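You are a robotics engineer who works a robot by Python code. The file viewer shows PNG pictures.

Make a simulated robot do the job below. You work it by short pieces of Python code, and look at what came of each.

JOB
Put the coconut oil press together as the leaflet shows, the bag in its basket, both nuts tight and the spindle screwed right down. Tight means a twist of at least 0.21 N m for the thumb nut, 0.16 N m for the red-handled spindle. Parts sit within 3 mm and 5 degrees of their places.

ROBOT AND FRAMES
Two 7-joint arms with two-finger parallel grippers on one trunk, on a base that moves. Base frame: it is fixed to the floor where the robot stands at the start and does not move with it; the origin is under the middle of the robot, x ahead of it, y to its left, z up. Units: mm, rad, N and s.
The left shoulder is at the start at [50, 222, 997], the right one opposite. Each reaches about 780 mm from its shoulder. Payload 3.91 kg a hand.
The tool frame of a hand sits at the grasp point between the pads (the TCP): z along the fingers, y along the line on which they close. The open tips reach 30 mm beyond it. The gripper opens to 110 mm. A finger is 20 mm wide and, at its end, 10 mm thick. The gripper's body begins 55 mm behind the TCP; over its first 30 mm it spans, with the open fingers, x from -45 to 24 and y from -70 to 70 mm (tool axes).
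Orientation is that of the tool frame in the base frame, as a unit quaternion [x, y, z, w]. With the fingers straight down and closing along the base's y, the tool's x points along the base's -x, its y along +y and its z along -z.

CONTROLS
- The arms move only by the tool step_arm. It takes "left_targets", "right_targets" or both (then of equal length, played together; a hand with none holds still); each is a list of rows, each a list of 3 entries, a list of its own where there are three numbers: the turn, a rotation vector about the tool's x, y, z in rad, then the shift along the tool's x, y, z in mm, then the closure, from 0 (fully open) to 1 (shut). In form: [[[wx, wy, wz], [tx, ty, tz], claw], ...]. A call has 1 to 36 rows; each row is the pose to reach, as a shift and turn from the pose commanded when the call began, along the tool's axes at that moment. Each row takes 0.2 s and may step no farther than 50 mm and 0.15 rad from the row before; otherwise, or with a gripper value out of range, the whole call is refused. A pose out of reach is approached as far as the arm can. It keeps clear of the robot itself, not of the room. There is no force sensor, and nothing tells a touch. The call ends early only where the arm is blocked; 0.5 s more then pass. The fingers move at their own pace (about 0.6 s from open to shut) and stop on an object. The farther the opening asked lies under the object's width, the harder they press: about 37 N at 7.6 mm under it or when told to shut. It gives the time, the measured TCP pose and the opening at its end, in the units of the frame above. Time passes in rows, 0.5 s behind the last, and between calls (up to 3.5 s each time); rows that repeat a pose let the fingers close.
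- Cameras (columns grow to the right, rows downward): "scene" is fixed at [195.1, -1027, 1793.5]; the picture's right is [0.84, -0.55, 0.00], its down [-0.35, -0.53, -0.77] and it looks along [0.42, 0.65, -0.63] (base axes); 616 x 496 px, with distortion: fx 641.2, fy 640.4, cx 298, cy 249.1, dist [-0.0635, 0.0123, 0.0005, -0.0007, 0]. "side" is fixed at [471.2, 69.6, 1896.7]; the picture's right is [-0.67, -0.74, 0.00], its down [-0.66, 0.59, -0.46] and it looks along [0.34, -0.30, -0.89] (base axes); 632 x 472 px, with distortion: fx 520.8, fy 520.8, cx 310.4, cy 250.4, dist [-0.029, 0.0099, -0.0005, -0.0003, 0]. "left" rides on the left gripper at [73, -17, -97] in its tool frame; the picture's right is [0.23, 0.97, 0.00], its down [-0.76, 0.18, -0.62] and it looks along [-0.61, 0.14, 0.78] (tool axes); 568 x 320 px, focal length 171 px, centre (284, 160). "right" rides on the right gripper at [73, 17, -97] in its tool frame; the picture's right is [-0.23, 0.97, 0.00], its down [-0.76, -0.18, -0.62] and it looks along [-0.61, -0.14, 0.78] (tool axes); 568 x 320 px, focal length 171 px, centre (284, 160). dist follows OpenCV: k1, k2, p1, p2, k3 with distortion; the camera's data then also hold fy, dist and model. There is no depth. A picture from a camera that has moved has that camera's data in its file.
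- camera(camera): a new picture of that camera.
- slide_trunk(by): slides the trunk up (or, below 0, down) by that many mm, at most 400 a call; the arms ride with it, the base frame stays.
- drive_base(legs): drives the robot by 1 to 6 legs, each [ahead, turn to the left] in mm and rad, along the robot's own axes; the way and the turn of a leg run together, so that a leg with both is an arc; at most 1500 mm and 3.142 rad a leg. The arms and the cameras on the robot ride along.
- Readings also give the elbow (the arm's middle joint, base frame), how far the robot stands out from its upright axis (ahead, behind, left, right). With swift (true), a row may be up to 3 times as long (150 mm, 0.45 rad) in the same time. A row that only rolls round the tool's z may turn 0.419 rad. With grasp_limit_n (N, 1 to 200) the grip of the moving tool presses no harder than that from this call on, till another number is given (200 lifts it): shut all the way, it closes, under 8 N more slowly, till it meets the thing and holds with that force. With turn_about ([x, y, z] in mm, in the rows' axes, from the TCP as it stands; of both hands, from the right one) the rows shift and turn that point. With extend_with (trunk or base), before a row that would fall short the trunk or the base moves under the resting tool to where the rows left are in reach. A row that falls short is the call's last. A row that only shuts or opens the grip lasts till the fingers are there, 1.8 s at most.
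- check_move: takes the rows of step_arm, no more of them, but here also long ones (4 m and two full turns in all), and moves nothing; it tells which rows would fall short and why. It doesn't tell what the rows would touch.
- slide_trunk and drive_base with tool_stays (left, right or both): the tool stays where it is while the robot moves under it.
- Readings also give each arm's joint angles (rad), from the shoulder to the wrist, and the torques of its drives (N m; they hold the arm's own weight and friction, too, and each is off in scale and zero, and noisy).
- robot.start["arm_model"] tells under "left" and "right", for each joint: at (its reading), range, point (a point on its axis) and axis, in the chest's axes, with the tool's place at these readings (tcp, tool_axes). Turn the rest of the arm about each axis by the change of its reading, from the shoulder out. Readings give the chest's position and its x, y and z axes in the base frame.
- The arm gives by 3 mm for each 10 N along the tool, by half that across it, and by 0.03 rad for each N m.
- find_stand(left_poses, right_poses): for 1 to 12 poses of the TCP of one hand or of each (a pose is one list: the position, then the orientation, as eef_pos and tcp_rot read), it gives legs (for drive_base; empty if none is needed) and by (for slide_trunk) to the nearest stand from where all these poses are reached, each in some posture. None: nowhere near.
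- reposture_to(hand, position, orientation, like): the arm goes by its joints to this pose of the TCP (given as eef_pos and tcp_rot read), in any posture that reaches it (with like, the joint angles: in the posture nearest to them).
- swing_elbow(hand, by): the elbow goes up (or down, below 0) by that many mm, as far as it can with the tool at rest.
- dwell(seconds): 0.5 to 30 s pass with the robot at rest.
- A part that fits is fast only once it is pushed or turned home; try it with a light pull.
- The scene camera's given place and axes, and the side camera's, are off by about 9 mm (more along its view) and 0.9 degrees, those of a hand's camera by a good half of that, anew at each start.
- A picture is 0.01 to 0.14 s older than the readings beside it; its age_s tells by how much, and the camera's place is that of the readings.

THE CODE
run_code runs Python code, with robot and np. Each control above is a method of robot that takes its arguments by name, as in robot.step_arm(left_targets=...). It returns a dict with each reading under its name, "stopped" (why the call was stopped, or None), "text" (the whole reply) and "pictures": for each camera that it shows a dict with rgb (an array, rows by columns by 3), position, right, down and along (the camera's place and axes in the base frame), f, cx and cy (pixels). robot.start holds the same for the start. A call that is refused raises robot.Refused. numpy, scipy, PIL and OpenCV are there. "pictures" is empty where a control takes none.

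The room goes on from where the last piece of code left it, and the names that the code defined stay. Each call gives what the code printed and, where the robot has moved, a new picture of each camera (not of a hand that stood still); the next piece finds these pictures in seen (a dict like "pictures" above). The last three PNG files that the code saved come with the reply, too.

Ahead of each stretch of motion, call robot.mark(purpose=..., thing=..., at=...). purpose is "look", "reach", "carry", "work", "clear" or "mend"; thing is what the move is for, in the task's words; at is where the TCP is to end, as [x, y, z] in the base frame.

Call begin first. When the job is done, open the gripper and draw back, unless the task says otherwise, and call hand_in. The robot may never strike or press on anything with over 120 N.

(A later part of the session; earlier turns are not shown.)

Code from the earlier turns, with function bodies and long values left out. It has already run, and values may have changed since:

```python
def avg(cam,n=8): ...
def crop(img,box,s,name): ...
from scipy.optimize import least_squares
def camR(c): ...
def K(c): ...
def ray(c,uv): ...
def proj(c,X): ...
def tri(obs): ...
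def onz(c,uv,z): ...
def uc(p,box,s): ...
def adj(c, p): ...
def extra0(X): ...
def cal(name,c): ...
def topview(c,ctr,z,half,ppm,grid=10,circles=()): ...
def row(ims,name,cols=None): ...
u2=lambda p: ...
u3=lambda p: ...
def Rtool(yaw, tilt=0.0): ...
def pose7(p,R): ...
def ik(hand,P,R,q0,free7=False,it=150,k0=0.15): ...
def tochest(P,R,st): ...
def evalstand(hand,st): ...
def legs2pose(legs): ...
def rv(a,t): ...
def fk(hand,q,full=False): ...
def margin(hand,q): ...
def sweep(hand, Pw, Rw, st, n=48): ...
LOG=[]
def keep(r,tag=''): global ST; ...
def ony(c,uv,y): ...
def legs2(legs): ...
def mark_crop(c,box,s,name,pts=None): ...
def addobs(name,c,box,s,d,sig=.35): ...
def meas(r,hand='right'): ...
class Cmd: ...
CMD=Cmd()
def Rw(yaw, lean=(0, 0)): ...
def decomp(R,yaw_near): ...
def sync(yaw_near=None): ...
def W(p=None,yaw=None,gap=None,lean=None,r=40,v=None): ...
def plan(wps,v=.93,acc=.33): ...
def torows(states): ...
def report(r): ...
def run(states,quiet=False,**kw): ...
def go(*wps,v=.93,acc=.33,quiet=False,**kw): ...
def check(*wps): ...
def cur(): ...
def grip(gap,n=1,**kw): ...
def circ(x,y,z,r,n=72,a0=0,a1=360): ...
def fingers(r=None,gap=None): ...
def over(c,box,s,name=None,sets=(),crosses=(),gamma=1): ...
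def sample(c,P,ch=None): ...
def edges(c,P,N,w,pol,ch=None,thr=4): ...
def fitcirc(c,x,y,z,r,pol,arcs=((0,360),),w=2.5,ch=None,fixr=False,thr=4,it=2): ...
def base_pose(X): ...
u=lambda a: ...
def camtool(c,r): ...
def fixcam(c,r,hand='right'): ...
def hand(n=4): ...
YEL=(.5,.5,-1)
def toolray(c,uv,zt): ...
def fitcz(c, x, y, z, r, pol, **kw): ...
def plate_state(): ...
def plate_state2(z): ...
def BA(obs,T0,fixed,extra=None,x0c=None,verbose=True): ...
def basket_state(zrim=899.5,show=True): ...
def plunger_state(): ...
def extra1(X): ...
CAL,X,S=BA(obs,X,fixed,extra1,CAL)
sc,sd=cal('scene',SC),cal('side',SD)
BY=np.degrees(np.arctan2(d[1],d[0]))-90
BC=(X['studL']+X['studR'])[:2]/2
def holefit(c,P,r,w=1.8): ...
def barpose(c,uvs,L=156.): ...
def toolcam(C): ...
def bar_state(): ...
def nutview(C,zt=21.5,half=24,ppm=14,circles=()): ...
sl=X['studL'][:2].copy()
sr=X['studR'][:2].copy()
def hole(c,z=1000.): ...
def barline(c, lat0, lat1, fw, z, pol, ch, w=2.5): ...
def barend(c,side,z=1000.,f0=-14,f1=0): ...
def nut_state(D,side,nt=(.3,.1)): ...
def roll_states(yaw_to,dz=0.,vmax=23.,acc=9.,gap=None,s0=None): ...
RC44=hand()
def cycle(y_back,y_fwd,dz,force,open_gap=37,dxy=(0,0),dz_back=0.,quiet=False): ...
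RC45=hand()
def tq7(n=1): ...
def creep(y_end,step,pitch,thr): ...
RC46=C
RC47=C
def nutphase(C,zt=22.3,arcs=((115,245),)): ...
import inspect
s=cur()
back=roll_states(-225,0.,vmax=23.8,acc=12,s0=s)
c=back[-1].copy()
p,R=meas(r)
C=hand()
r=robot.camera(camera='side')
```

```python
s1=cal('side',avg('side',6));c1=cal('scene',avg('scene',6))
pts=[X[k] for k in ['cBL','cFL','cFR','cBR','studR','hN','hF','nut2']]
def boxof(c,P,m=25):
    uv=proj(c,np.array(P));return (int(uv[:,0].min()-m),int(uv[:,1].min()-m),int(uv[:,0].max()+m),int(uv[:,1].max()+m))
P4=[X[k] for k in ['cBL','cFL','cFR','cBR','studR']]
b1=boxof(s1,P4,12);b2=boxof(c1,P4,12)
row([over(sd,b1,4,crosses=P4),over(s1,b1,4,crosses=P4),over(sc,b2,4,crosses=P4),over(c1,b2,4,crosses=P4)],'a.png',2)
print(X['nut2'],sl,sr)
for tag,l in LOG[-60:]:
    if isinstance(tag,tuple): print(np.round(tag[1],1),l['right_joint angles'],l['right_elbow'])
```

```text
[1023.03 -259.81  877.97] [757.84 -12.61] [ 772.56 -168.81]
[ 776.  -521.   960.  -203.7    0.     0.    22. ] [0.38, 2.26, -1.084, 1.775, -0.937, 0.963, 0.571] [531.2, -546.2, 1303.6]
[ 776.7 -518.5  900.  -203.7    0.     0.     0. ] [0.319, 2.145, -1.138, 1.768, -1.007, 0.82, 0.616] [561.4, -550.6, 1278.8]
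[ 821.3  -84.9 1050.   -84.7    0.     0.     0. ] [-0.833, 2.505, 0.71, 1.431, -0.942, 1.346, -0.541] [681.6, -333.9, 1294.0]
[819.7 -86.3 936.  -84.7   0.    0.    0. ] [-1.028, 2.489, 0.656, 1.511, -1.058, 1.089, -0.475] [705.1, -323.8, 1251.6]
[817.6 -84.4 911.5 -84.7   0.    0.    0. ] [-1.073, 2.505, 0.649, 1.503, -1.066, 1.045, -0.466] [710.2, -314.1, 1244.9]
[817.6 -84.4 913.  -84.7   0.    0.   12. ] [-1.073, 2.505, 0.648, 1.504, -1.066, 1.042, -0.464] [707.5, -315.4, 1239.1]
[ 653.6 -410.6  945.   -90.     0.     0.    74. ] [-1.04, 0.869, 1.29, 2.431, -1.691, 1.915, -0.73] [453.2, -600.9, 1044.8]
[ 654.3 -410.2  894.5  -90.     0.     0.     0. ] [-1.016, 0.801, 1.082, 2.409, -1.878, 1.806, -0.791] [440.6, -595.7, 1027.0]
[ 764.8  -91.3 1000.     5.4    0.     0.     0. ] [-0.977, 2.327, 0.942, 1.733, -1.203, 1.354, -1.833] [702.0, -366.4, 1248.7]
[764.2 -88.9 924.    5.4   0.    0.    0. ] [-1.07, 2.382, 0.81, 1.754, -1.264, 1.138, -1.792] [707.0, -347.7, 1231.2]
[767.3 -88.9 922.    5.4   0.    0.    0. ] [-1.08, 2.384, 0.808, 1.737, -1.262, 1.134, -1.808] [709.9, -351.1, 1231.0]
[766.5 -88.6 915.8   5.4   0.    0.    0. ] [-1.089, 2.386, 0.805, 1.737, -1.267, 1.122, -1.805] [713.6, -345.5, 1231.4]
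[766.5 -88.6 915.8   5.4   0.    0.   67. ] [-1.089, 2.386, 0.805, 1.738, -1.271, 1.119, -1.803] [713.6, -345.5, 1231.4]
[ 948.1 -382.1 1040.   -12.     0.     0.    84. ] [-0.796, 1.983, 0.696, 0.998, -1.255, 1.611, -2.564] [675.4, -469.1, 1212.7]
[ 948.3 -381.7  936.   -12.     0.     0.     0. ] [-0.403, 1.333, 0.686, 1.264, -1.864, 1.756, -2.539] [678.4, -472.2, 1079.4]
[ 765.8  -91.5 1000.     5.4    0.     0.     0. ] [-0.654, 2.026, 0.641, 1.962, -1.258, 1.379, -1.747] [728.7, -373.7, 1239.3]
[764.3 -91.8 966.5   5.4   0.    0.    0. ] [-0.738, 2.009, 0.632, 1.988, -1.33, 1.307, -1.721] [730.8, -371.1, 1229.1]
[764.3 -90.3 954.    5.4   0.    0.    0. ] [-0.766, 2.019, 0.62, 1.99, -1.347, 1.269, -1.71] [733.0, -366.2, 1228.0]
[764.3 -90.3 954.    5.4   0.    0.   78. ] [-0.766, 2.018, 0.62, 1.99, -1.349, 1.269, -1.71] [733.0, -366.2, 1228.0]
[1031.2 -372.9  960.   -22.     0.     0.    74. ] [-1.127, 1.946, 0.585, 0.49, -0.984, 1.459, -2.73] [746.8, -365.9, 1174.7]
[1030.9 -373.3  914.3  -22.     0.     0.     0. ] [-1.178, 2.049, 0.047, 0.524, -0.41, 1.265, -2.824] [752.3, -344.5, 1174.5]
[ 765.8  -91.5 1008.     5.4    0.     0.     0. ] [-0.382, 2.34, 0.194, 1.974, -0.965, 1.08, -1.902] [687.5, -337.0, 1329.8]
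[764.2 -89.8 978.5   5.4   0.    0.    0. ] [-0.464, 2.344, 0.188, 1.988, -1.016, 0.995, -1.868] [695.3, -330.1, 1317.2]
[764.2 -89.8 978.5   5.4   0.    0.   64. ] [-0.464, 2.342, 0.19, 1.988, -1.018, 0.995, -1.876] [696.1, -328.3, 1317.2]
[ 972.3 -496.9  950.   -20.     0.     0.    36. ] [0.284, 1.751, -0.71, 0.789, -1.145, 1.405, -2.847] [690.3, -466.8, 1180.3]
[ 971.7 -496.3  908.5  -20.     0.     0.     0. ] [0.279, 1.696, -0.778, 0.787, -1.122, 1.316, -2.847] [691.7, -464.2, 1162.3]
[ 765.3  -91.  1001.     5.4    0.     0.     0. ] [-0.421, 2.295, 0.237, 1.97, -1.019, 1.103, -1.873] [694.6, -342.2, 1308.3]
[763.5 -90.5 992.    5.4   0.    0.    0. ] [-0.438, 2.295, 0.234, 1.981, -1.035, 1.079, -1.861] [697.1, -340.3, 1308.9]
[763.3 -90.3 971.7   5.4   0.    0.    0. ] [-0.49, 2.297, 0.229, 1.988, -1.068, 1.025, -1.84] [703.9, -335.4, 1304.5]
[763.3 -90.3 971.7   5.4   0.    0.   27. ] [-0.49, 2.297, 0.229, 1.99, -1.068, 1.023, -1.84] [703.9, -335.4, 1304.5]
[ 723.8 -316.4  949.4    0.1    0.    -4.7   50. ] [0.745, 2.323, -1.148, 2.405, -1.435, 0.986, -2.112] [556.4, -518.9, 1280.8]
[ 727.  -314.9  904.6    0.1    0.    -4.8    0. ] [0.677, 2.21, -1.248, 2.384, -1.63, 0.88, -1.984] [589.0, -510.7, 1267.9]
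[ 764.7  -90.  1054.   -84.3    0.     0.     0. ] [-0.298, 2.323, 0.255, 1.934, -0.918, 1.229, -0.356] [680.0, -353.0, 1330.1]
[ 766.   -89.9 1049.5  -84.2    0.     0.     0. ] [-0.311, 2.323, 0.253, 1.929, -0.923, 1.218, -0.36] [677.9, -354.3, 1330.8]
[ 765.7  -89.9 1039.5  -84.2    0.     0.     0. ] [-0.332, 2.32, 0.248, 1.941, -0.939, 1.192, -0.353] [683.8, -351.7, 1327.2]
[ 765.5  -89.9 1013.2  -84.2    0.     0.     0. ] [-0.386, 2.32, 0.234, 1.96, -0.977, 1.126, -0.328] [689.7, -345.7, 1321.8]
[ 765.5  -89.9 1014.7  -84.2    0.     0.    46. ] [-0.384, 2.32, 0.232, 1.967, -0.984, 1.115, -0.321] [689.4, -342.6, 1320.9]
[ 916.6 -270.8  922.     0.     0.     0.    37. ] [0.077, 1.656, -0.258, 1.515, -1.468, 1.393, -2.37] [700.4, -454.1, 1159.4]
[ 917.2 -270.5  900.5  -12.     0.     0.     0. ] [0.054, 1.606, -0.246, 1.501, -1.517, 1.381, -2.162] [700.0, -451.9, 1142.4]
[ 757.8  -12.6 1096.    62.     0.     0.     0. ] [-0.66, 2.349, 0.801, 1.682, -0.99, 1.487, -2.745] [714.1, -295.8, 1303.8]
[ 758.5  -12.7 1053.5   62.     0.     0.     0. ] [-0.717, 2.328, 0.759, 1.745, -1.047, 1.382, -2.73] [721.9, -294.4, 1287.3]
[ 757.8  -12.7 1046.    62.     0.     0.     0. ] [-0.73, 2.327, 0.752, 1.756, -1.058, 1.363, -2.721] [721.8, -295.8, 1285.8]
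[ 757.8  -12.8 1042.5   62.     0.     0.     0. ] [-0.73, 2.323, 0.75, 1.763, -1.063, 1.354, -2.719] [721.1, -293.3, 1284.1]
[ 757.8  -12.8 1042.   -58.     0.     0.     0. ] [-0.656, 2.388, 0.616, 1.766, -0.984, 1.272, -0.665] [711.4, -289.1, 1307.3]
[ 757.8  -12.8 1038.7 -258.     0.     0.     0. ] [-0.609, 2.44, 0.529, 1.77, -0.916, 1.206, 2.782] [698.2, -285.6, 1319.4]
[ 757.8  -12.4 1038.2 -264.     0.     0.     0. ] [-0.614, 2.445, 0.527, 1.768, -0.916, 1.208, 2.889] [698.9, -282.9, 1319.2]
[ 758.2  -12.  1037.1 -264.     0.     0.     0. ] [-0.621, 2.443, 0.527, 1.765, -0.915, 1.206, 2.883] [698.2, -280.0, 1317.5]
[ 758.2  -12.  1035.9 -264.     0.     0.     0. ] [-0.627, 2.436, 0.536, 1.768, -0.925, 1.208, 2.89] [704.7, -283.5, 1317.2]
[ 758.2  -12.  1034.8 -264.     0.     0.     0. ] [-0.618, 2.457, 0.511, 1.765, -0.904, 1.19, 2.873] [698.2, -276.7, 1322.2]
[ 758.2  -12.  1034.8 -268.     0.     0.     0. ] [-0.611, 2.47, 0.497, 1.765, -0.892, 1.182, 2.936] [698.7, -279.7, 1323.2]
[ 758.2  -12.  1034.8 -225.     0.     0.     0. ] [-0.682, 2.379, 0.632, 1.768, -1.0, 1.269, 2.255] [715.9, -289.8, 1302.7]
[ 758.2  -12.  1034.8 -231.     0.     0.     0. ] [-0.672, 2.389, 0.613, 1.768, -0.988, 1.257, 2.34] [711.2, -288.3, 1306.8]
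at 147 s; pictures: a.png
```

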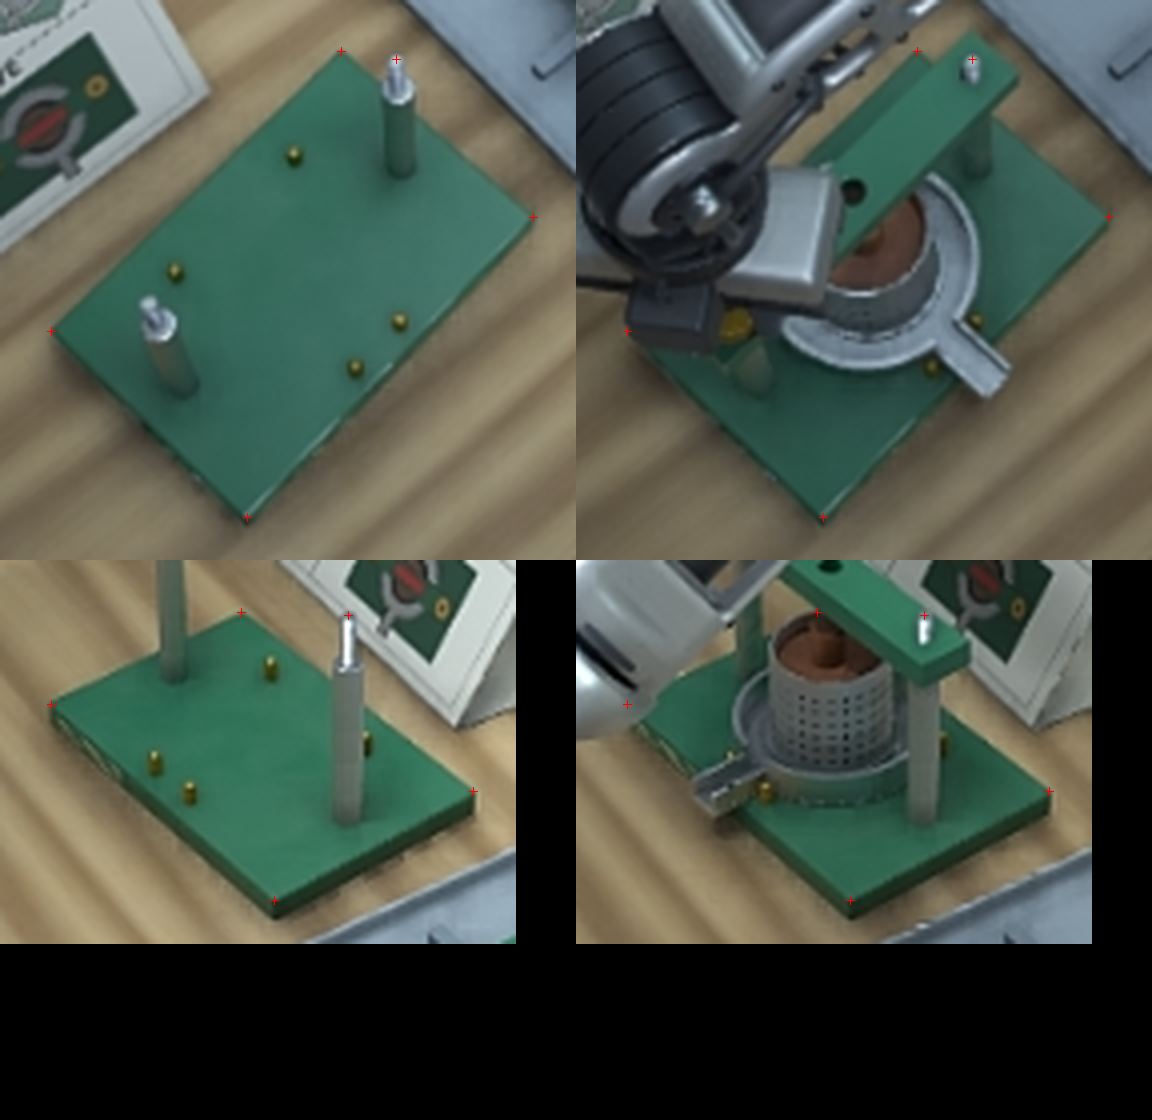

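```python
for uv in [(373,95),(533,229),(200,190),(290,141)]: print('side',uv,onz(sd,uv,860))
for uv in [(615,385),(480,265),(400,190),(560,335)]: print('scene',uv,onz(sc,uv,860))
C=hand();tc=toolcam(C)
row([over(sc,(330,150,616,420),3,sets=[np.array([[1100,y,860] for y in range(-700,0,10)]),np.array([[1130,y,860] for y in range(-700,0,10)])]),
     over(sd,(150,40,436,310),3,sets=[np.array([[1100,y,860] for y in range(-700,0,10)]),np.array([[1130,y,860] for y in range(-700,0,10)])])],'a.png')
for uv in [(103,275),(470,238),(137,217),(422,184)]:
    print(uv,onz(tc,uv,55))
```

```text
side (373, 95) [1089.61 -729.15  860.  ]
side (533, 229) [ 555.87 -714.04  860.  ]
side (200, 190) [1151.96 -208.1   860.  ]
side (290, 141) [1119.98 -463.71  860.  ]
scene (615, 385) [1037.69 -733.17  860.  ]
scene (480, 265) [1062.78 -365.72  860.  ]
scene (400, 190) [1095.36  -55.13  860.  ]
scene (560, 335) [1048.76 -597.12  860.  ]
(103, 275) [-26.16 124.29  55.  ]
(470, 238) [-25.02 -88.99  55.  ]
(137, 217) [25.67 53.36 55.  ]
(422, 184) [ 20.84 -56.25  55.  ]
at 147 s; pictures: a.png
```

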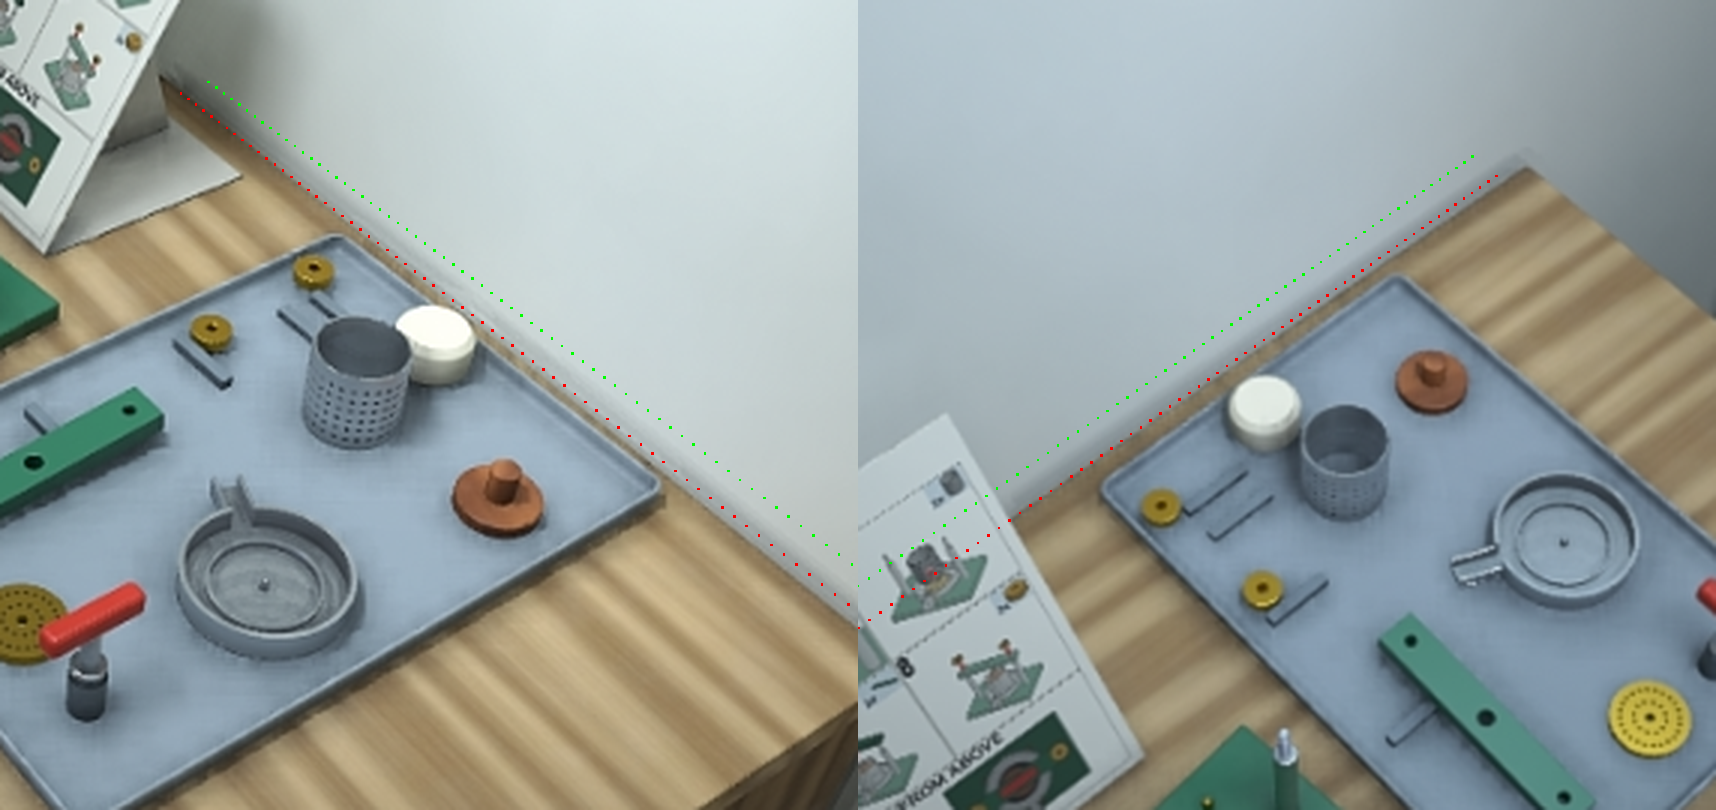

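```python
wps=[W([758.2,-12,1085],yaw=-228,gap=37,r=25),W([860,-230,1075],yaw=-140,r=80),W([1023,-259.8,975],yaw=-90,r=40),W([1023,-259.8,922],yaw=-90)]
r=check(*wps)
if 'every row' in r['text']:
    robot.mark(purpose='clear',thing='thumb nut',at=[758.2,-12,1085])
    grip(37,quiet=True)
    robot.mark(purpose='reach',thing='second thumb nut',at=[1023,-259.8,901])
    r=go(*wps)
    C=hand();c=cal('right',C)
    row([topview(c,(1023,-259.8),878,45,9,circles=[(1023,-259.8,14.7)]),nutview(C,922-878,45,9)],'a.png')
```

```text
22 rows: every row is in reach
22 rows
t=152.7 stop=None pos=[1025.  -261.5  922.2] d=[ 2.  -1.7  0.2] yaw=-90.00 dyaw=0.00 lean=[ 0.41 -0.08] gap=37.2 chest=[263.9, -164.1, 1137.9]
  q=[-1.155, 2.068, 0.506, 0.747, -0.901, 1.278, -1.255] tq=[10.73, 4.38, 4.46, -2.32, -0.08, 0.03, 0.08] el=[753.1, -333.5, 1182.3]
at 153 s; pictures: scene, right, side, a.png
```

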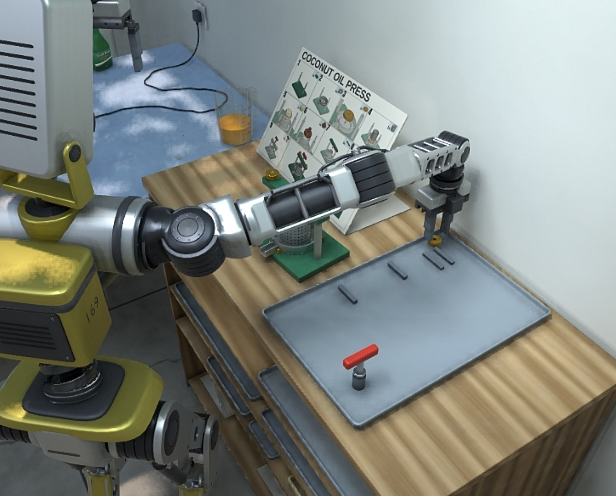

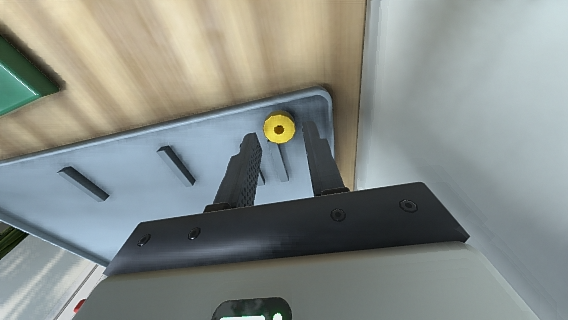

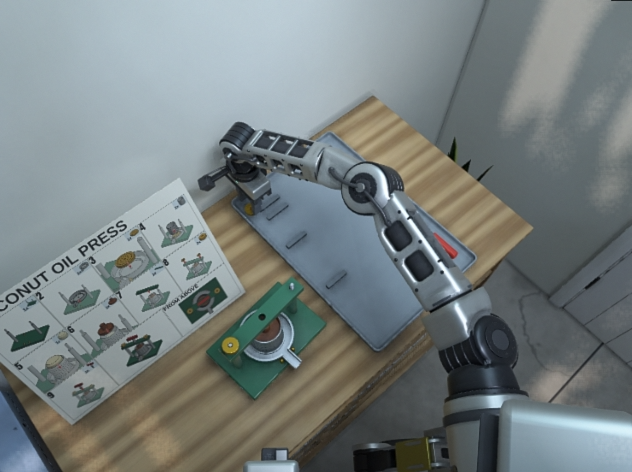

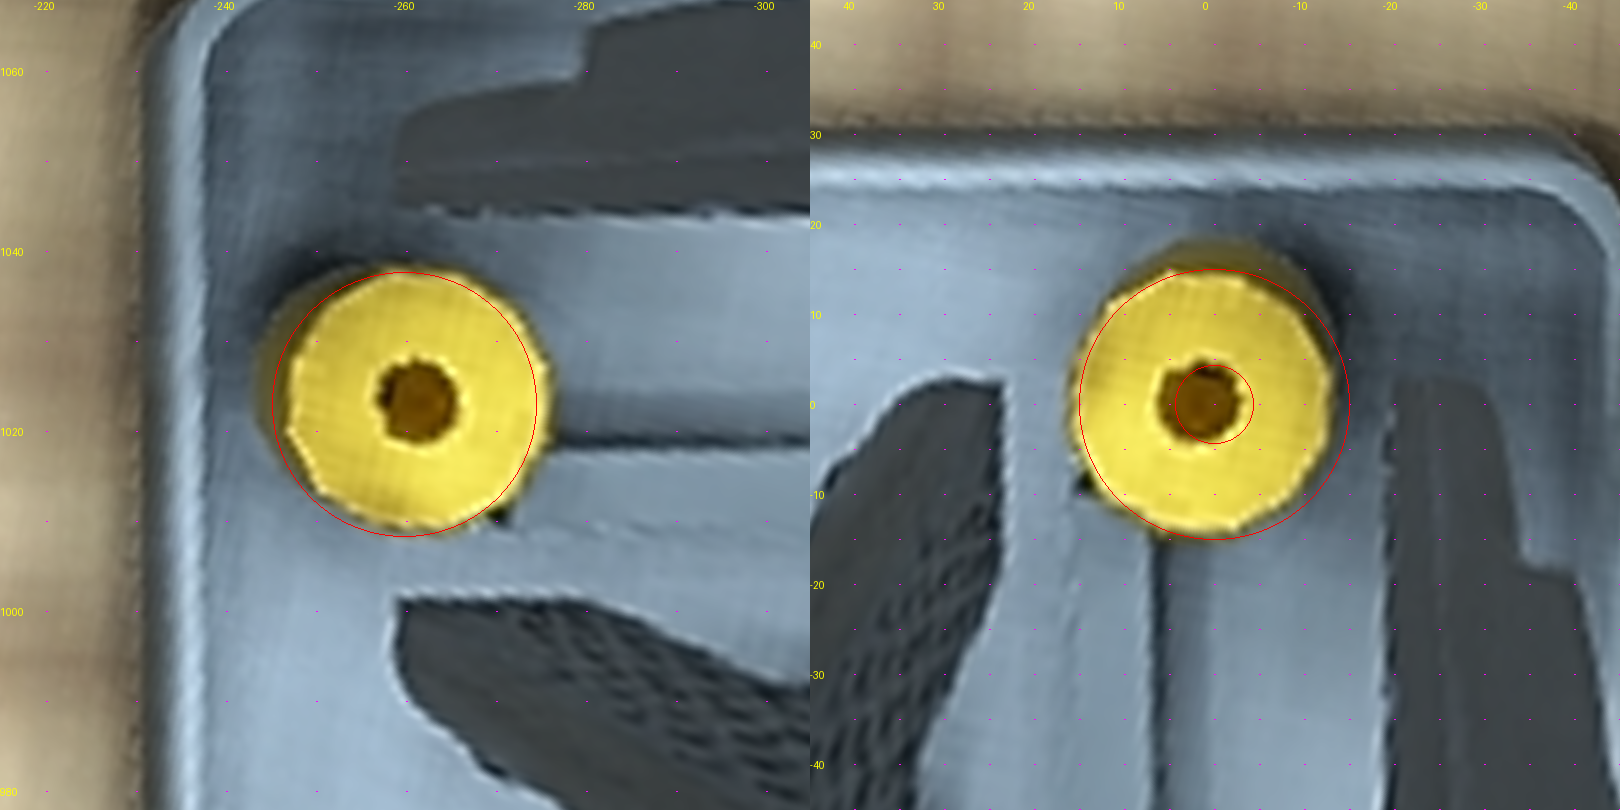

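```python
tc=toolcam(C);zt=44.2
ctr=fitcirc(tc,0.3,1.5,-zt,4.5,1,ch=YEL,w=1.8,thr=3);print(ctr[:3])
def phase12(tc,zt,c0,arcs,pol=-1,ch=YEL):
    P=np.vstack([circ(c0[0],c0[1],-zt,14.7,int((b-a)/1.5),a,b) for a,b in arcs]);N=(P-[c0[0],c0[1],-zt])/14.7
    E=edges(tc,P,N,2.2,pol,ch,3);best=None
    def f(v):
        th=np.arctan2(E[:,1]-v[1],E[:,0]-v[0]);d=(th-v[3]+np.pi/12)%(np.pi/6)-np.pi/12
        return np.hypot(E[:,0]-v[0],E[:,1]-v[1])*np.cos(d)-v[2]
    out=[]
    for ph in np.radians(np.arange(0,30,5)):
        s=least_squares(f,[c0[0],c0[1],14.4,ph],loss='cauchy',f_scale=.1);out.append((round(s.cost,3),round((np.degrees(s.x[3])+15)%30-15,1),s.x[:3].round(2)))
    return sorted(out,key=lambda x:x[0])
print(phase12(tc,zt,ctr[0],((0,360),)))
print(phase12(tc,zt,ctr[0],((90,270),)))
nutview(C,zt,20,22,circles=[(ctr[0][0],ctr[0][1],4.5)]).save('a.png')
```

```text
(array([0.13, 1.77, 4.33]), np.float64(0.1608705291480783), 120)
[(np.float64(0.752), np.float64(-1.6), array([ 0.17,  1.66, 14.44])), (np.float64(0.752), np.float64(-1.6), array([ 0.17,  1.66, 14.44])), (np.float64(0.752), np.float64(-1.6), array([ 0.17,  1.66, 14.44])), (np.float64(0.752), np.float64(-2.0), array([ 0.17,  1.66, 14.44])), (np.float64(0.752), np.float64(-2.0), array([ 0.17,  1.66, 14.44])), (np.float64(0.752), np.float64(-2.0), array([ 0.17,  1.66, 14.44]))]
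[(np.float64(0.324), np.float64(-2.1), array([ 0.06,  1.67, 14.36])), (np.float64(0.324), np.float64(-2.1), array([ 0.06,  1.67, 14.36])), (np.float64(0.324), np.float64(-2.1), array([ 0.06,  1.67, 14.36])), (np.float64(0.324), np.float64(-2.1), array([ 0.06,  1.67, 14.36])), (np.float64(0.324), np.float64(-2.1), array([ 0.06,  1.67, 14.36])), (np.float64(0.324), np.float64(-2.1), array([ 0.06,  1.67, 14.36]))]
at 153 s; pictures: a.png
```

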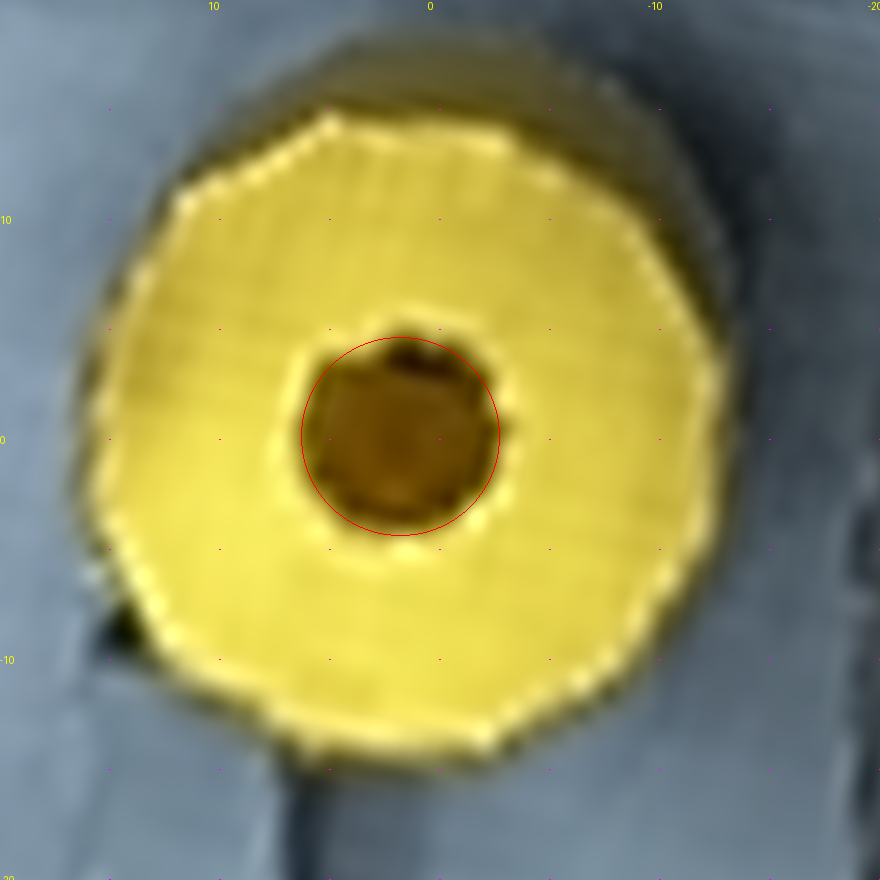

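```python
robot.mark(purpose='reach',thing='second thumb nut',at=[1021.6,-259.7,901])
st=plan([W([1021.6,-259.7,901],yaw=-92,gap=35)]);s=st[-1].copy();s[6]=0
r=run(np.vstack([st,st[-1],s]),grasp_limit_n=18)
C=hand();tc=toolcam(C)
ctr=fitcirc(tc,0,0,-23.3,4.4,1,ch=YEL,w=1.8,thr=3);print(ctr[:3])
print(phase12(tc,23.3,ctr[0],((-60,60),(120,240)))[0])
nutview(C,23.3,24,16).save('a.png')
```

```text
5 rows
t=154.0 stop=None pos=[1023.  -260.9  902. ] d=[ 1.4 -1.2  1. ] yaw=-91.94 dyaw=0.06 lean=[ 0.32 -0.01] gap=28.6 chest=[265.1, -164.6, 1136.1]
  q=[-1.159, 2.124, 0.312, 0.75, -0.705, 1.189, -1.272] tq=[10.0, 4.47, 4.03, -3.26, 0.04, 0.11, -0.04] el=[752.2, -323.2, 1184.2]
(array([ 0.39, -0.1 ,  4.76]), np.float64(0.13576768282522478), 116)
(np.float64(0.631), np.float64(0.0), array([ 0.06, -0.05, 14.5 ]))
at 154 s; pictures: scene, right, side, a.png
```

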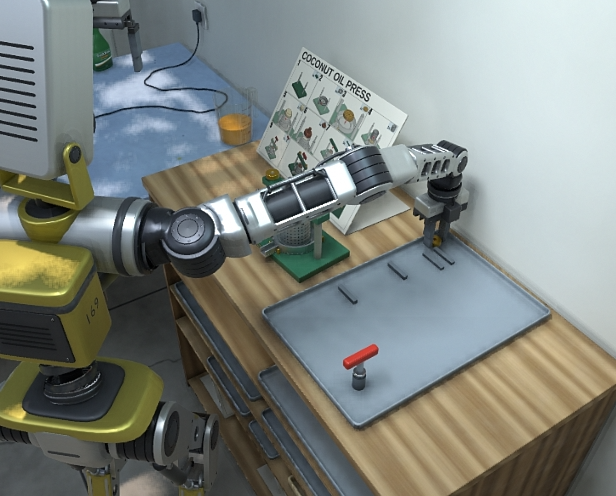

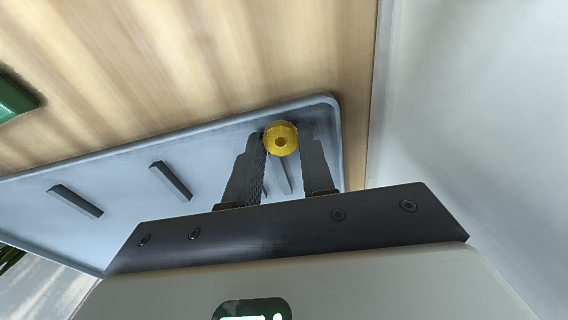

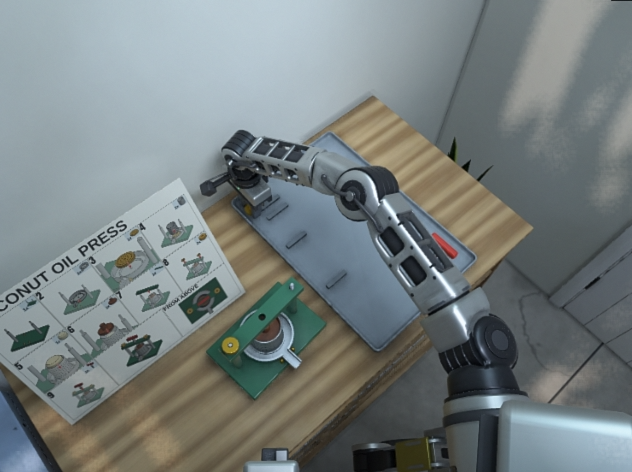

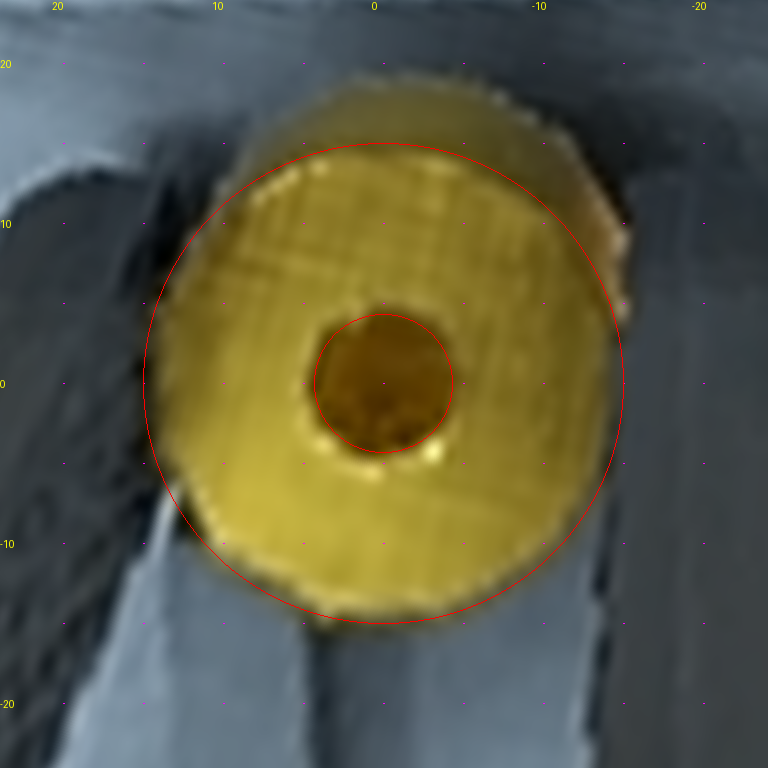

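```python
wps=[W([1021.6,-259.7,975],yaw=-88,r=40),W([880,-225,1075],yaw=-5,r=70),W([*sr,1092],yaw=52)]
r=check(*wps)
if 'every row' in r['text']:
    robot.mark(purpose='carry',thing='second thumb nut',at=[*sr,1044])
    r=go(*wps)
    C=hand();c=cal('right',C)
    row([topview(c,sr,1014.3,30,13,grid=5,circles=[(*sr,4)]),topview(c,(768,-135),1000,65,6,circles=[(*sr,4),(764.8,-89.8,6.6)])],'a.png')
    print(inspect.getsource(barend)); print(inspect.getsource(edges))
```

```text
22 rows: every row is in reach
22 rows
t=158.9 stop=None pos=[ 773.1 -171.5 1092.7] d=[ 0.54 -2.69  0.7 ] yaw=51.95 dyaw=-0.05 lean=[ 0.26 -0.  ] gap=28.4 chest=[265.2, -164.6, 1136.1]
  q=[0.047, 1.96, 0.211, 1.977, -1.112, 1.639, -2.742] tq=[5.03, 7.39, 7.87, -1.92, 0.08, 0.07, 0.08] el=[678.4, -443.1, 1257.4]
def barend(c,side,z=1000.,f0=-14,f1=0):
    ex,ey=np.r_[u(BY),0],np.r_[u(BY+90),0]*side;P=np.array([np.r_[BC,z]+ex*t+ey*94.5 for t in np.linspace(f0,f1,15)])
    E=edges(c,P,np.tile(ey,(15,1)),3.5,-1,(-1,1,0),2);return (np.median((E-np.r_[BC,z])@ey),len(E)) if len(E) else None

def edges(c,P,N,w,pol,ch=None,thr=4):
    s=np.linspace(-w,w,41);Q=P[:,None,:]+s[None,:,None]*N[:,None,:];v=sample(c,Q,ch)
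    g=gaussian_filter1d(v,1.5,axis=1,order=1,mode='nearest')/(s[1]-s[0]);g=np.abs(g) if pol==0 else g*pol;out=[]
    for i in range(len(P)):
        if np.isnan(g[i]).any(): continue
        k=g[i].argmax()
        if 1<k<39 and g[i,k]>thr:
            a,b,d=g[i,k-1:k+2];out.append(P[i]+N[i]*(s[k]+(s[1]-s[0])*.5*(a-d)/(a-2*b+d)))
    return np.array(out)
at 159 s; pictures: scene, right, side, a.png
```

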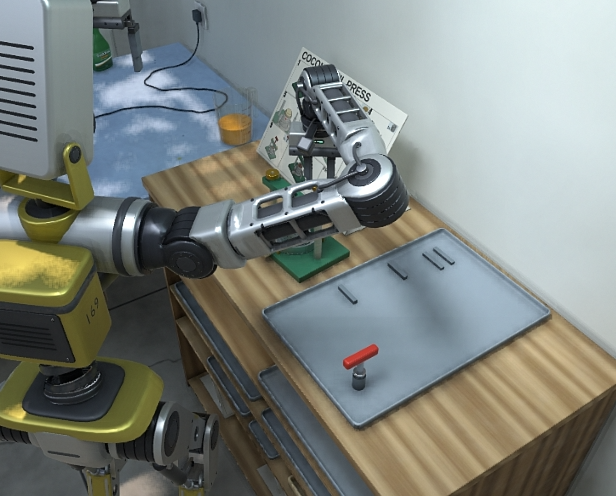

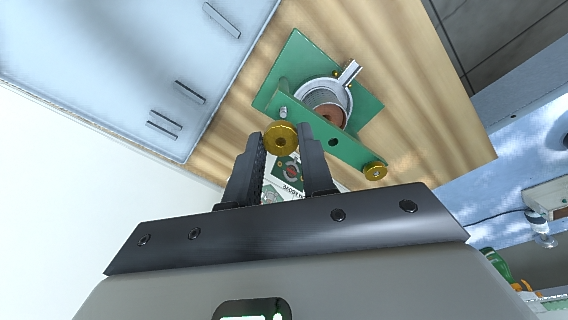

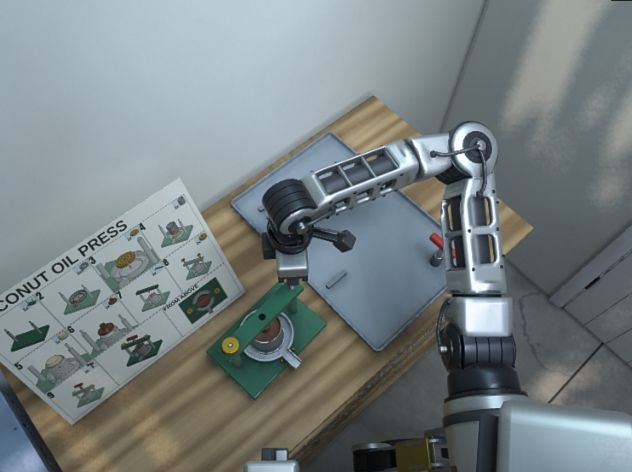

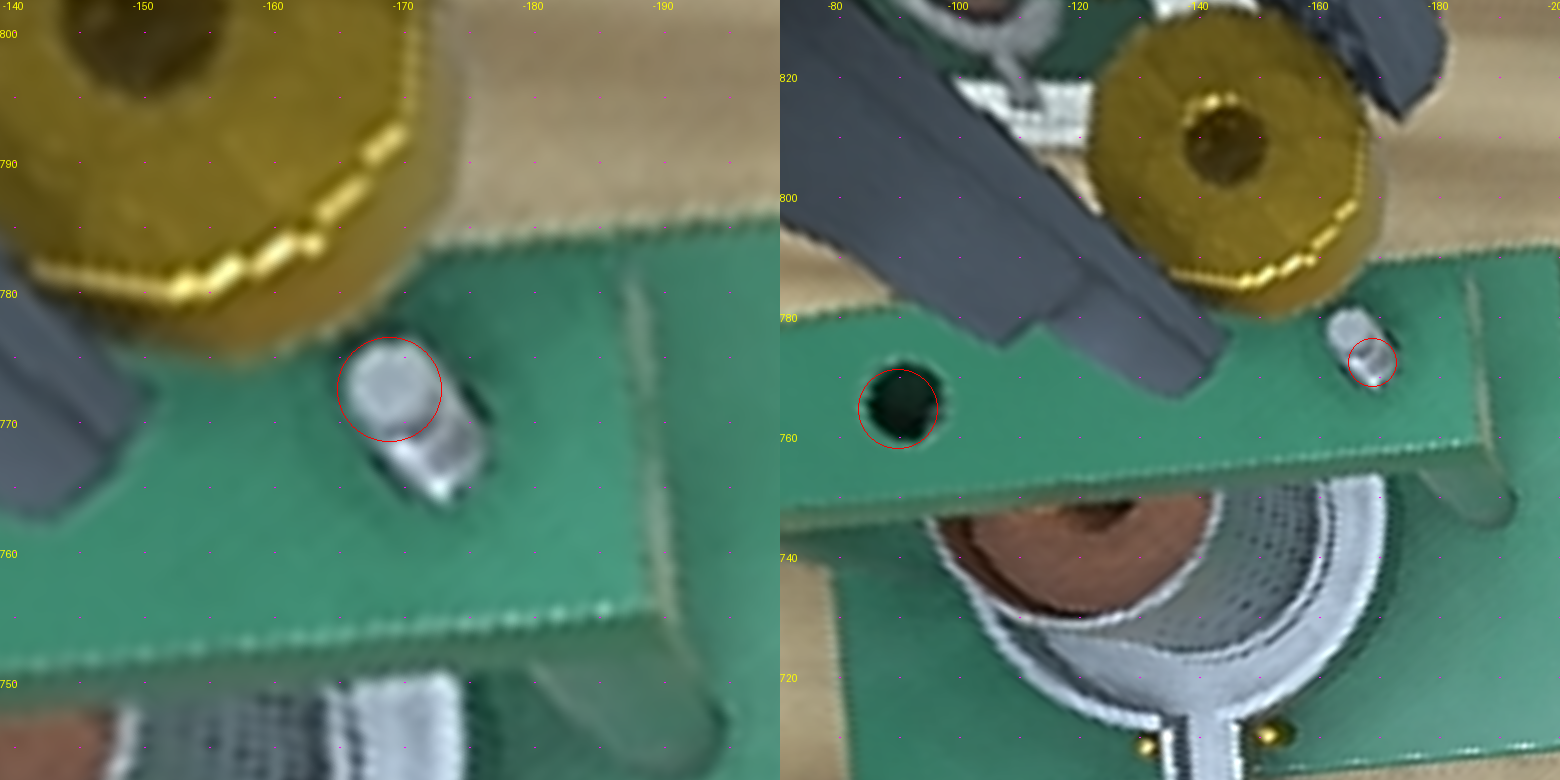

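```python
C=hand(8);c=cal('right',C)
f=fitcirc(c,772.7,-169.0,1014.3,3.8,-1,arcs=((-40,150),),ch=(1,0,0),w=2,thr=3,fixr=True);print('stud',f[:3])
f2=fitcirc(c,772.7,-169.0,1014.3,3.8,-1,arcs=((-40,150),),ch=(1,0,0),w=2,thr=3);print('stud',f2[:3])
h=hole(c);print('hole',h[:3])
ex,ey=np.r_[u(BY),0],np.r_[u(BY+90),0]
def baredge(c,xs,t0,t1,pol,ch):
    P=np.array([np.r_[BC,1000.]+ex*xs+ey*t for t in np.linspace(t0,t1,20)])
    E=edges(c,P,np.tile(ex*np.sign(xs),(20,1)),3.,pol,ch,2);return (round(float(np.median((E-np.r_[BC,1000.])@ex)),2),len(E)) if len(E) else None
print('near edge',baredge(c,-16,-92,-50,-1,(0,1,0)),baredge(c,-16,-92,-50,-1,(-1,1,0)),'end',barend(c,-1))
print('stud in bar axes',(np.r_[f[0][:2]-BC,0])@ex,(np.r_[f[0][:2]-BC,0])@ey)
DR=f[0][:2]-h[0][:2];print(DR)
tc=toolcam(C);ctr=fitcirc(tc,0,0,-23.3,4.4,1,ch=YEL,w=1.8,thr=3);print(ctr[:3],phase12(tc,23.3,ctr[0],((-60,60),(120,240)))[0])
p,R=C['tool'];print(p,p+R@[.2,0,37.3])
topview(c,sr,1014.3,12,30,grid=5,circles=[(*f[0],)]).save('a.png')
```

```text
stud (array([ 772.55, -169.42,    3.8 ]), np.float64(0.13198289704296684), 63)
stud (array([ 772.92, -169.03,    3.37]), np.float64(0.07442591744023153), 63)
hole (array([765.94, -91.15,   6.46]), np.float64(0.11992496425201571), 120)
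near edge (-15.21, 20) (-15.11, 20) end (np.float64(94.63890094742487), 15)
stud in bar axes -0.06932511274460577 -79.05238657560942
[  6.61 -78.27]
(array([ 0.17, -0.36,  4.26]), np.float64(0.09612213349458365), 120) (np.float64(1.498), np.float64(0.1), array([ 0.54, -0.34, 14.61]))
[ 773.21 -171.51 1092.89] [ 773.13 -171.52 1055.58]
at 159 s; pictures: a.png
```

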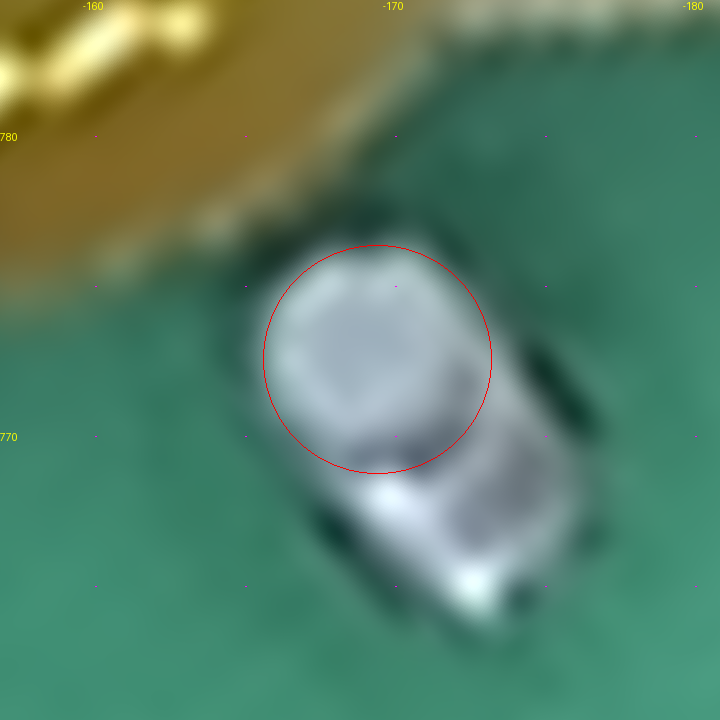

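```python
DR=np.array([772.9,-169.05])-h[0][:2]
r=go(W([sr[0]+.1,sr[1]+1.9,1054.5]))
def nut2_state():
    C=hand(6);c=cal('right',C);p,R=C['tool']
    try: h=hole(c)
    except Exception as e: h=None
    ne=baredge(c,-16,-92,-50,-1,(0,1,0));en=barend(c,-1)
    n=p+R@[.3,.35,37.3]
    print('hole',None if h is None else h[:3],'near',ne,'end',en,'nut',n)
    if h is not None: print('by hole',h[0][:2]+DR-n[:2])
    if ne and en: print('by edges',BC+ex[:2]*(ne[0]+15.45)-ey[:2]*(en[0]-15.95)-n[:2])
    return C,c
C,c=nut2_state()
row([topview(c,(768,-135),1000,65,6,circles=[(*sr,4),(764.8,-89.8,6.6)]),nutview(C,23.3,24,16)],'a.png')
```

```text
3 rows
t=160.0 stop=None pos=[ 774.2 -168.5 1054.8] d=[ 1.54 -1.59  0.3 ] yaw=51.70 dyaw=-0.30 lean=[ 0.26 -0.  ] gap=28.4 chest=[265.1, -164.7, 1136.1]
  q=[0.009, 1.908, 0.161, 2.03, -1.196, 1.564, -2.712] tq=[5.12, 8.05, 8.41, -1.7, 0.16, 0.04, 0.01] el=[688.8, -441.4, 1239.0]
hole (array([766.22, -90.49,   6.46]), np.float64(0.1007354810824701), 120) near (-15.04, 20) end (np.float64(94.59805890023833), 15) nut [ 773.94 -168.34 1017.56]
by hole [-0.77 -0.05]
by edges [-0.96 -0.63]
at 160 s; pictures: scene, right, side, a.png
```

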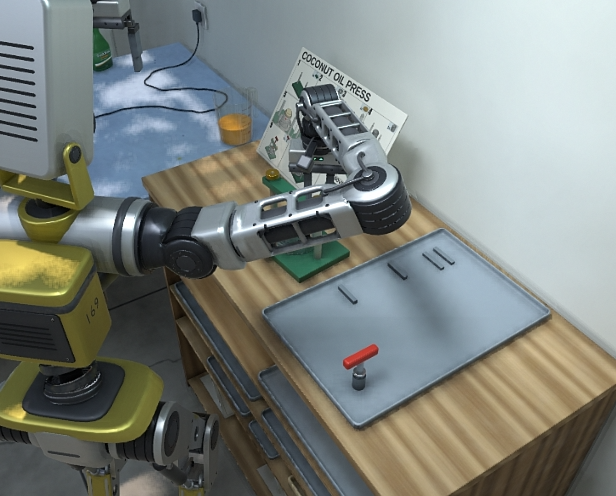

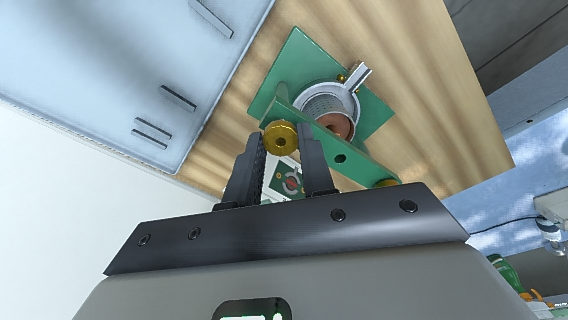

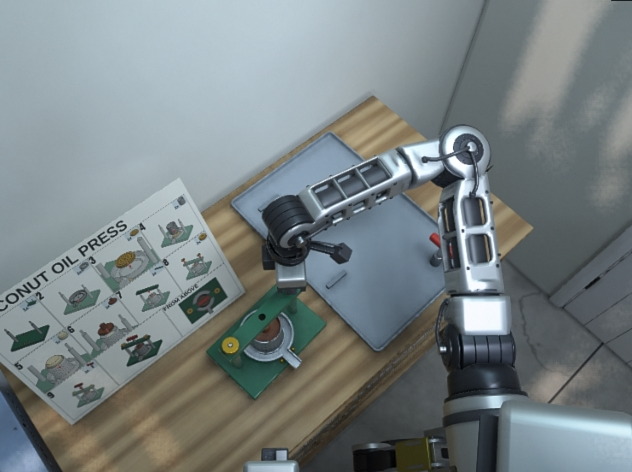

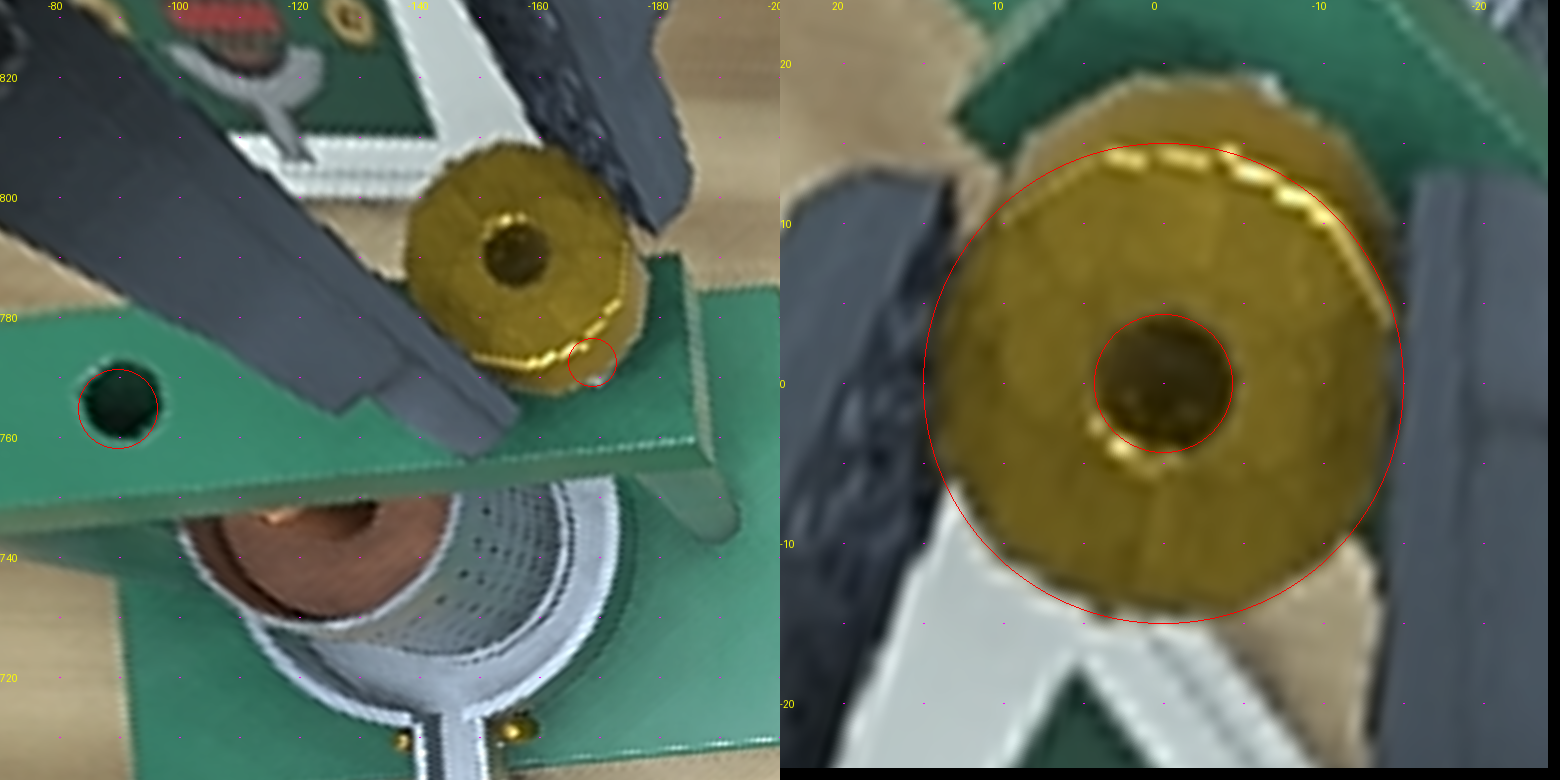

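```python
p0=CMD.p.copy();tgt=p0+[-.9,-.4,0]
S=np.tile(cur(),(5,1));S[:,:2]=tgt[:2];S[:,2]=[1053.5,1052,1050,1048,1046]
r=run(S)
C,c=nut2_state()
tc=toolcam(C);ctr=fitcirc(tc,0,0,-23.3,4.4,1,ch=YEL,w=1.8,thr=3);print(ctr[:3],phase12(tc,23.3,ctr[0],((-60,60),(120,240)))[0])
row([topview(c,(768,-135),1000,65,6,circles=[(*sr,4),(764.8,-89.8,6.6)]),nutview(C,23.3,24,16)],'a.png')
```

```text
5 rows
t=161.2 stop=None pos=[ 772.2 -167.8 1047.2] d=[ 0.44 -0.49  1.2 ] yaw=51.70 dyaw=-0.30 lean=[ 0.41 -0.06] gap=28.4 chest=[265.1, -164.3, 1136.1]
  q=[0.028, 1.883, 0.134, 2.047, -1.22, 1.56, -2.702] tq=[5.29, 7.4, 7.0, -1.3, -0.07, 0.51, 0.03] el=[687.8, -446.8, 1229.0]
hole (array([765.19, -89.49,   6.48]), np.float64(0.11230699867820926), 120) near (-15.88, 18) end (np.float64(93.21920631147539), 15) nut [ 772.08 -167.77 1010.02]
by hole [0.07 0.38]
by edges [-0.06  0.09]
(array([ 0.26, -0.3 ,  4.21]), np.float64(0.15323640286364393), 120) (np.float64(0.947), np.float64(0.1), array([ 0.45, -0.37, 14.7 ]))
at 161 s; pictures: scene, right, side, a.png
```

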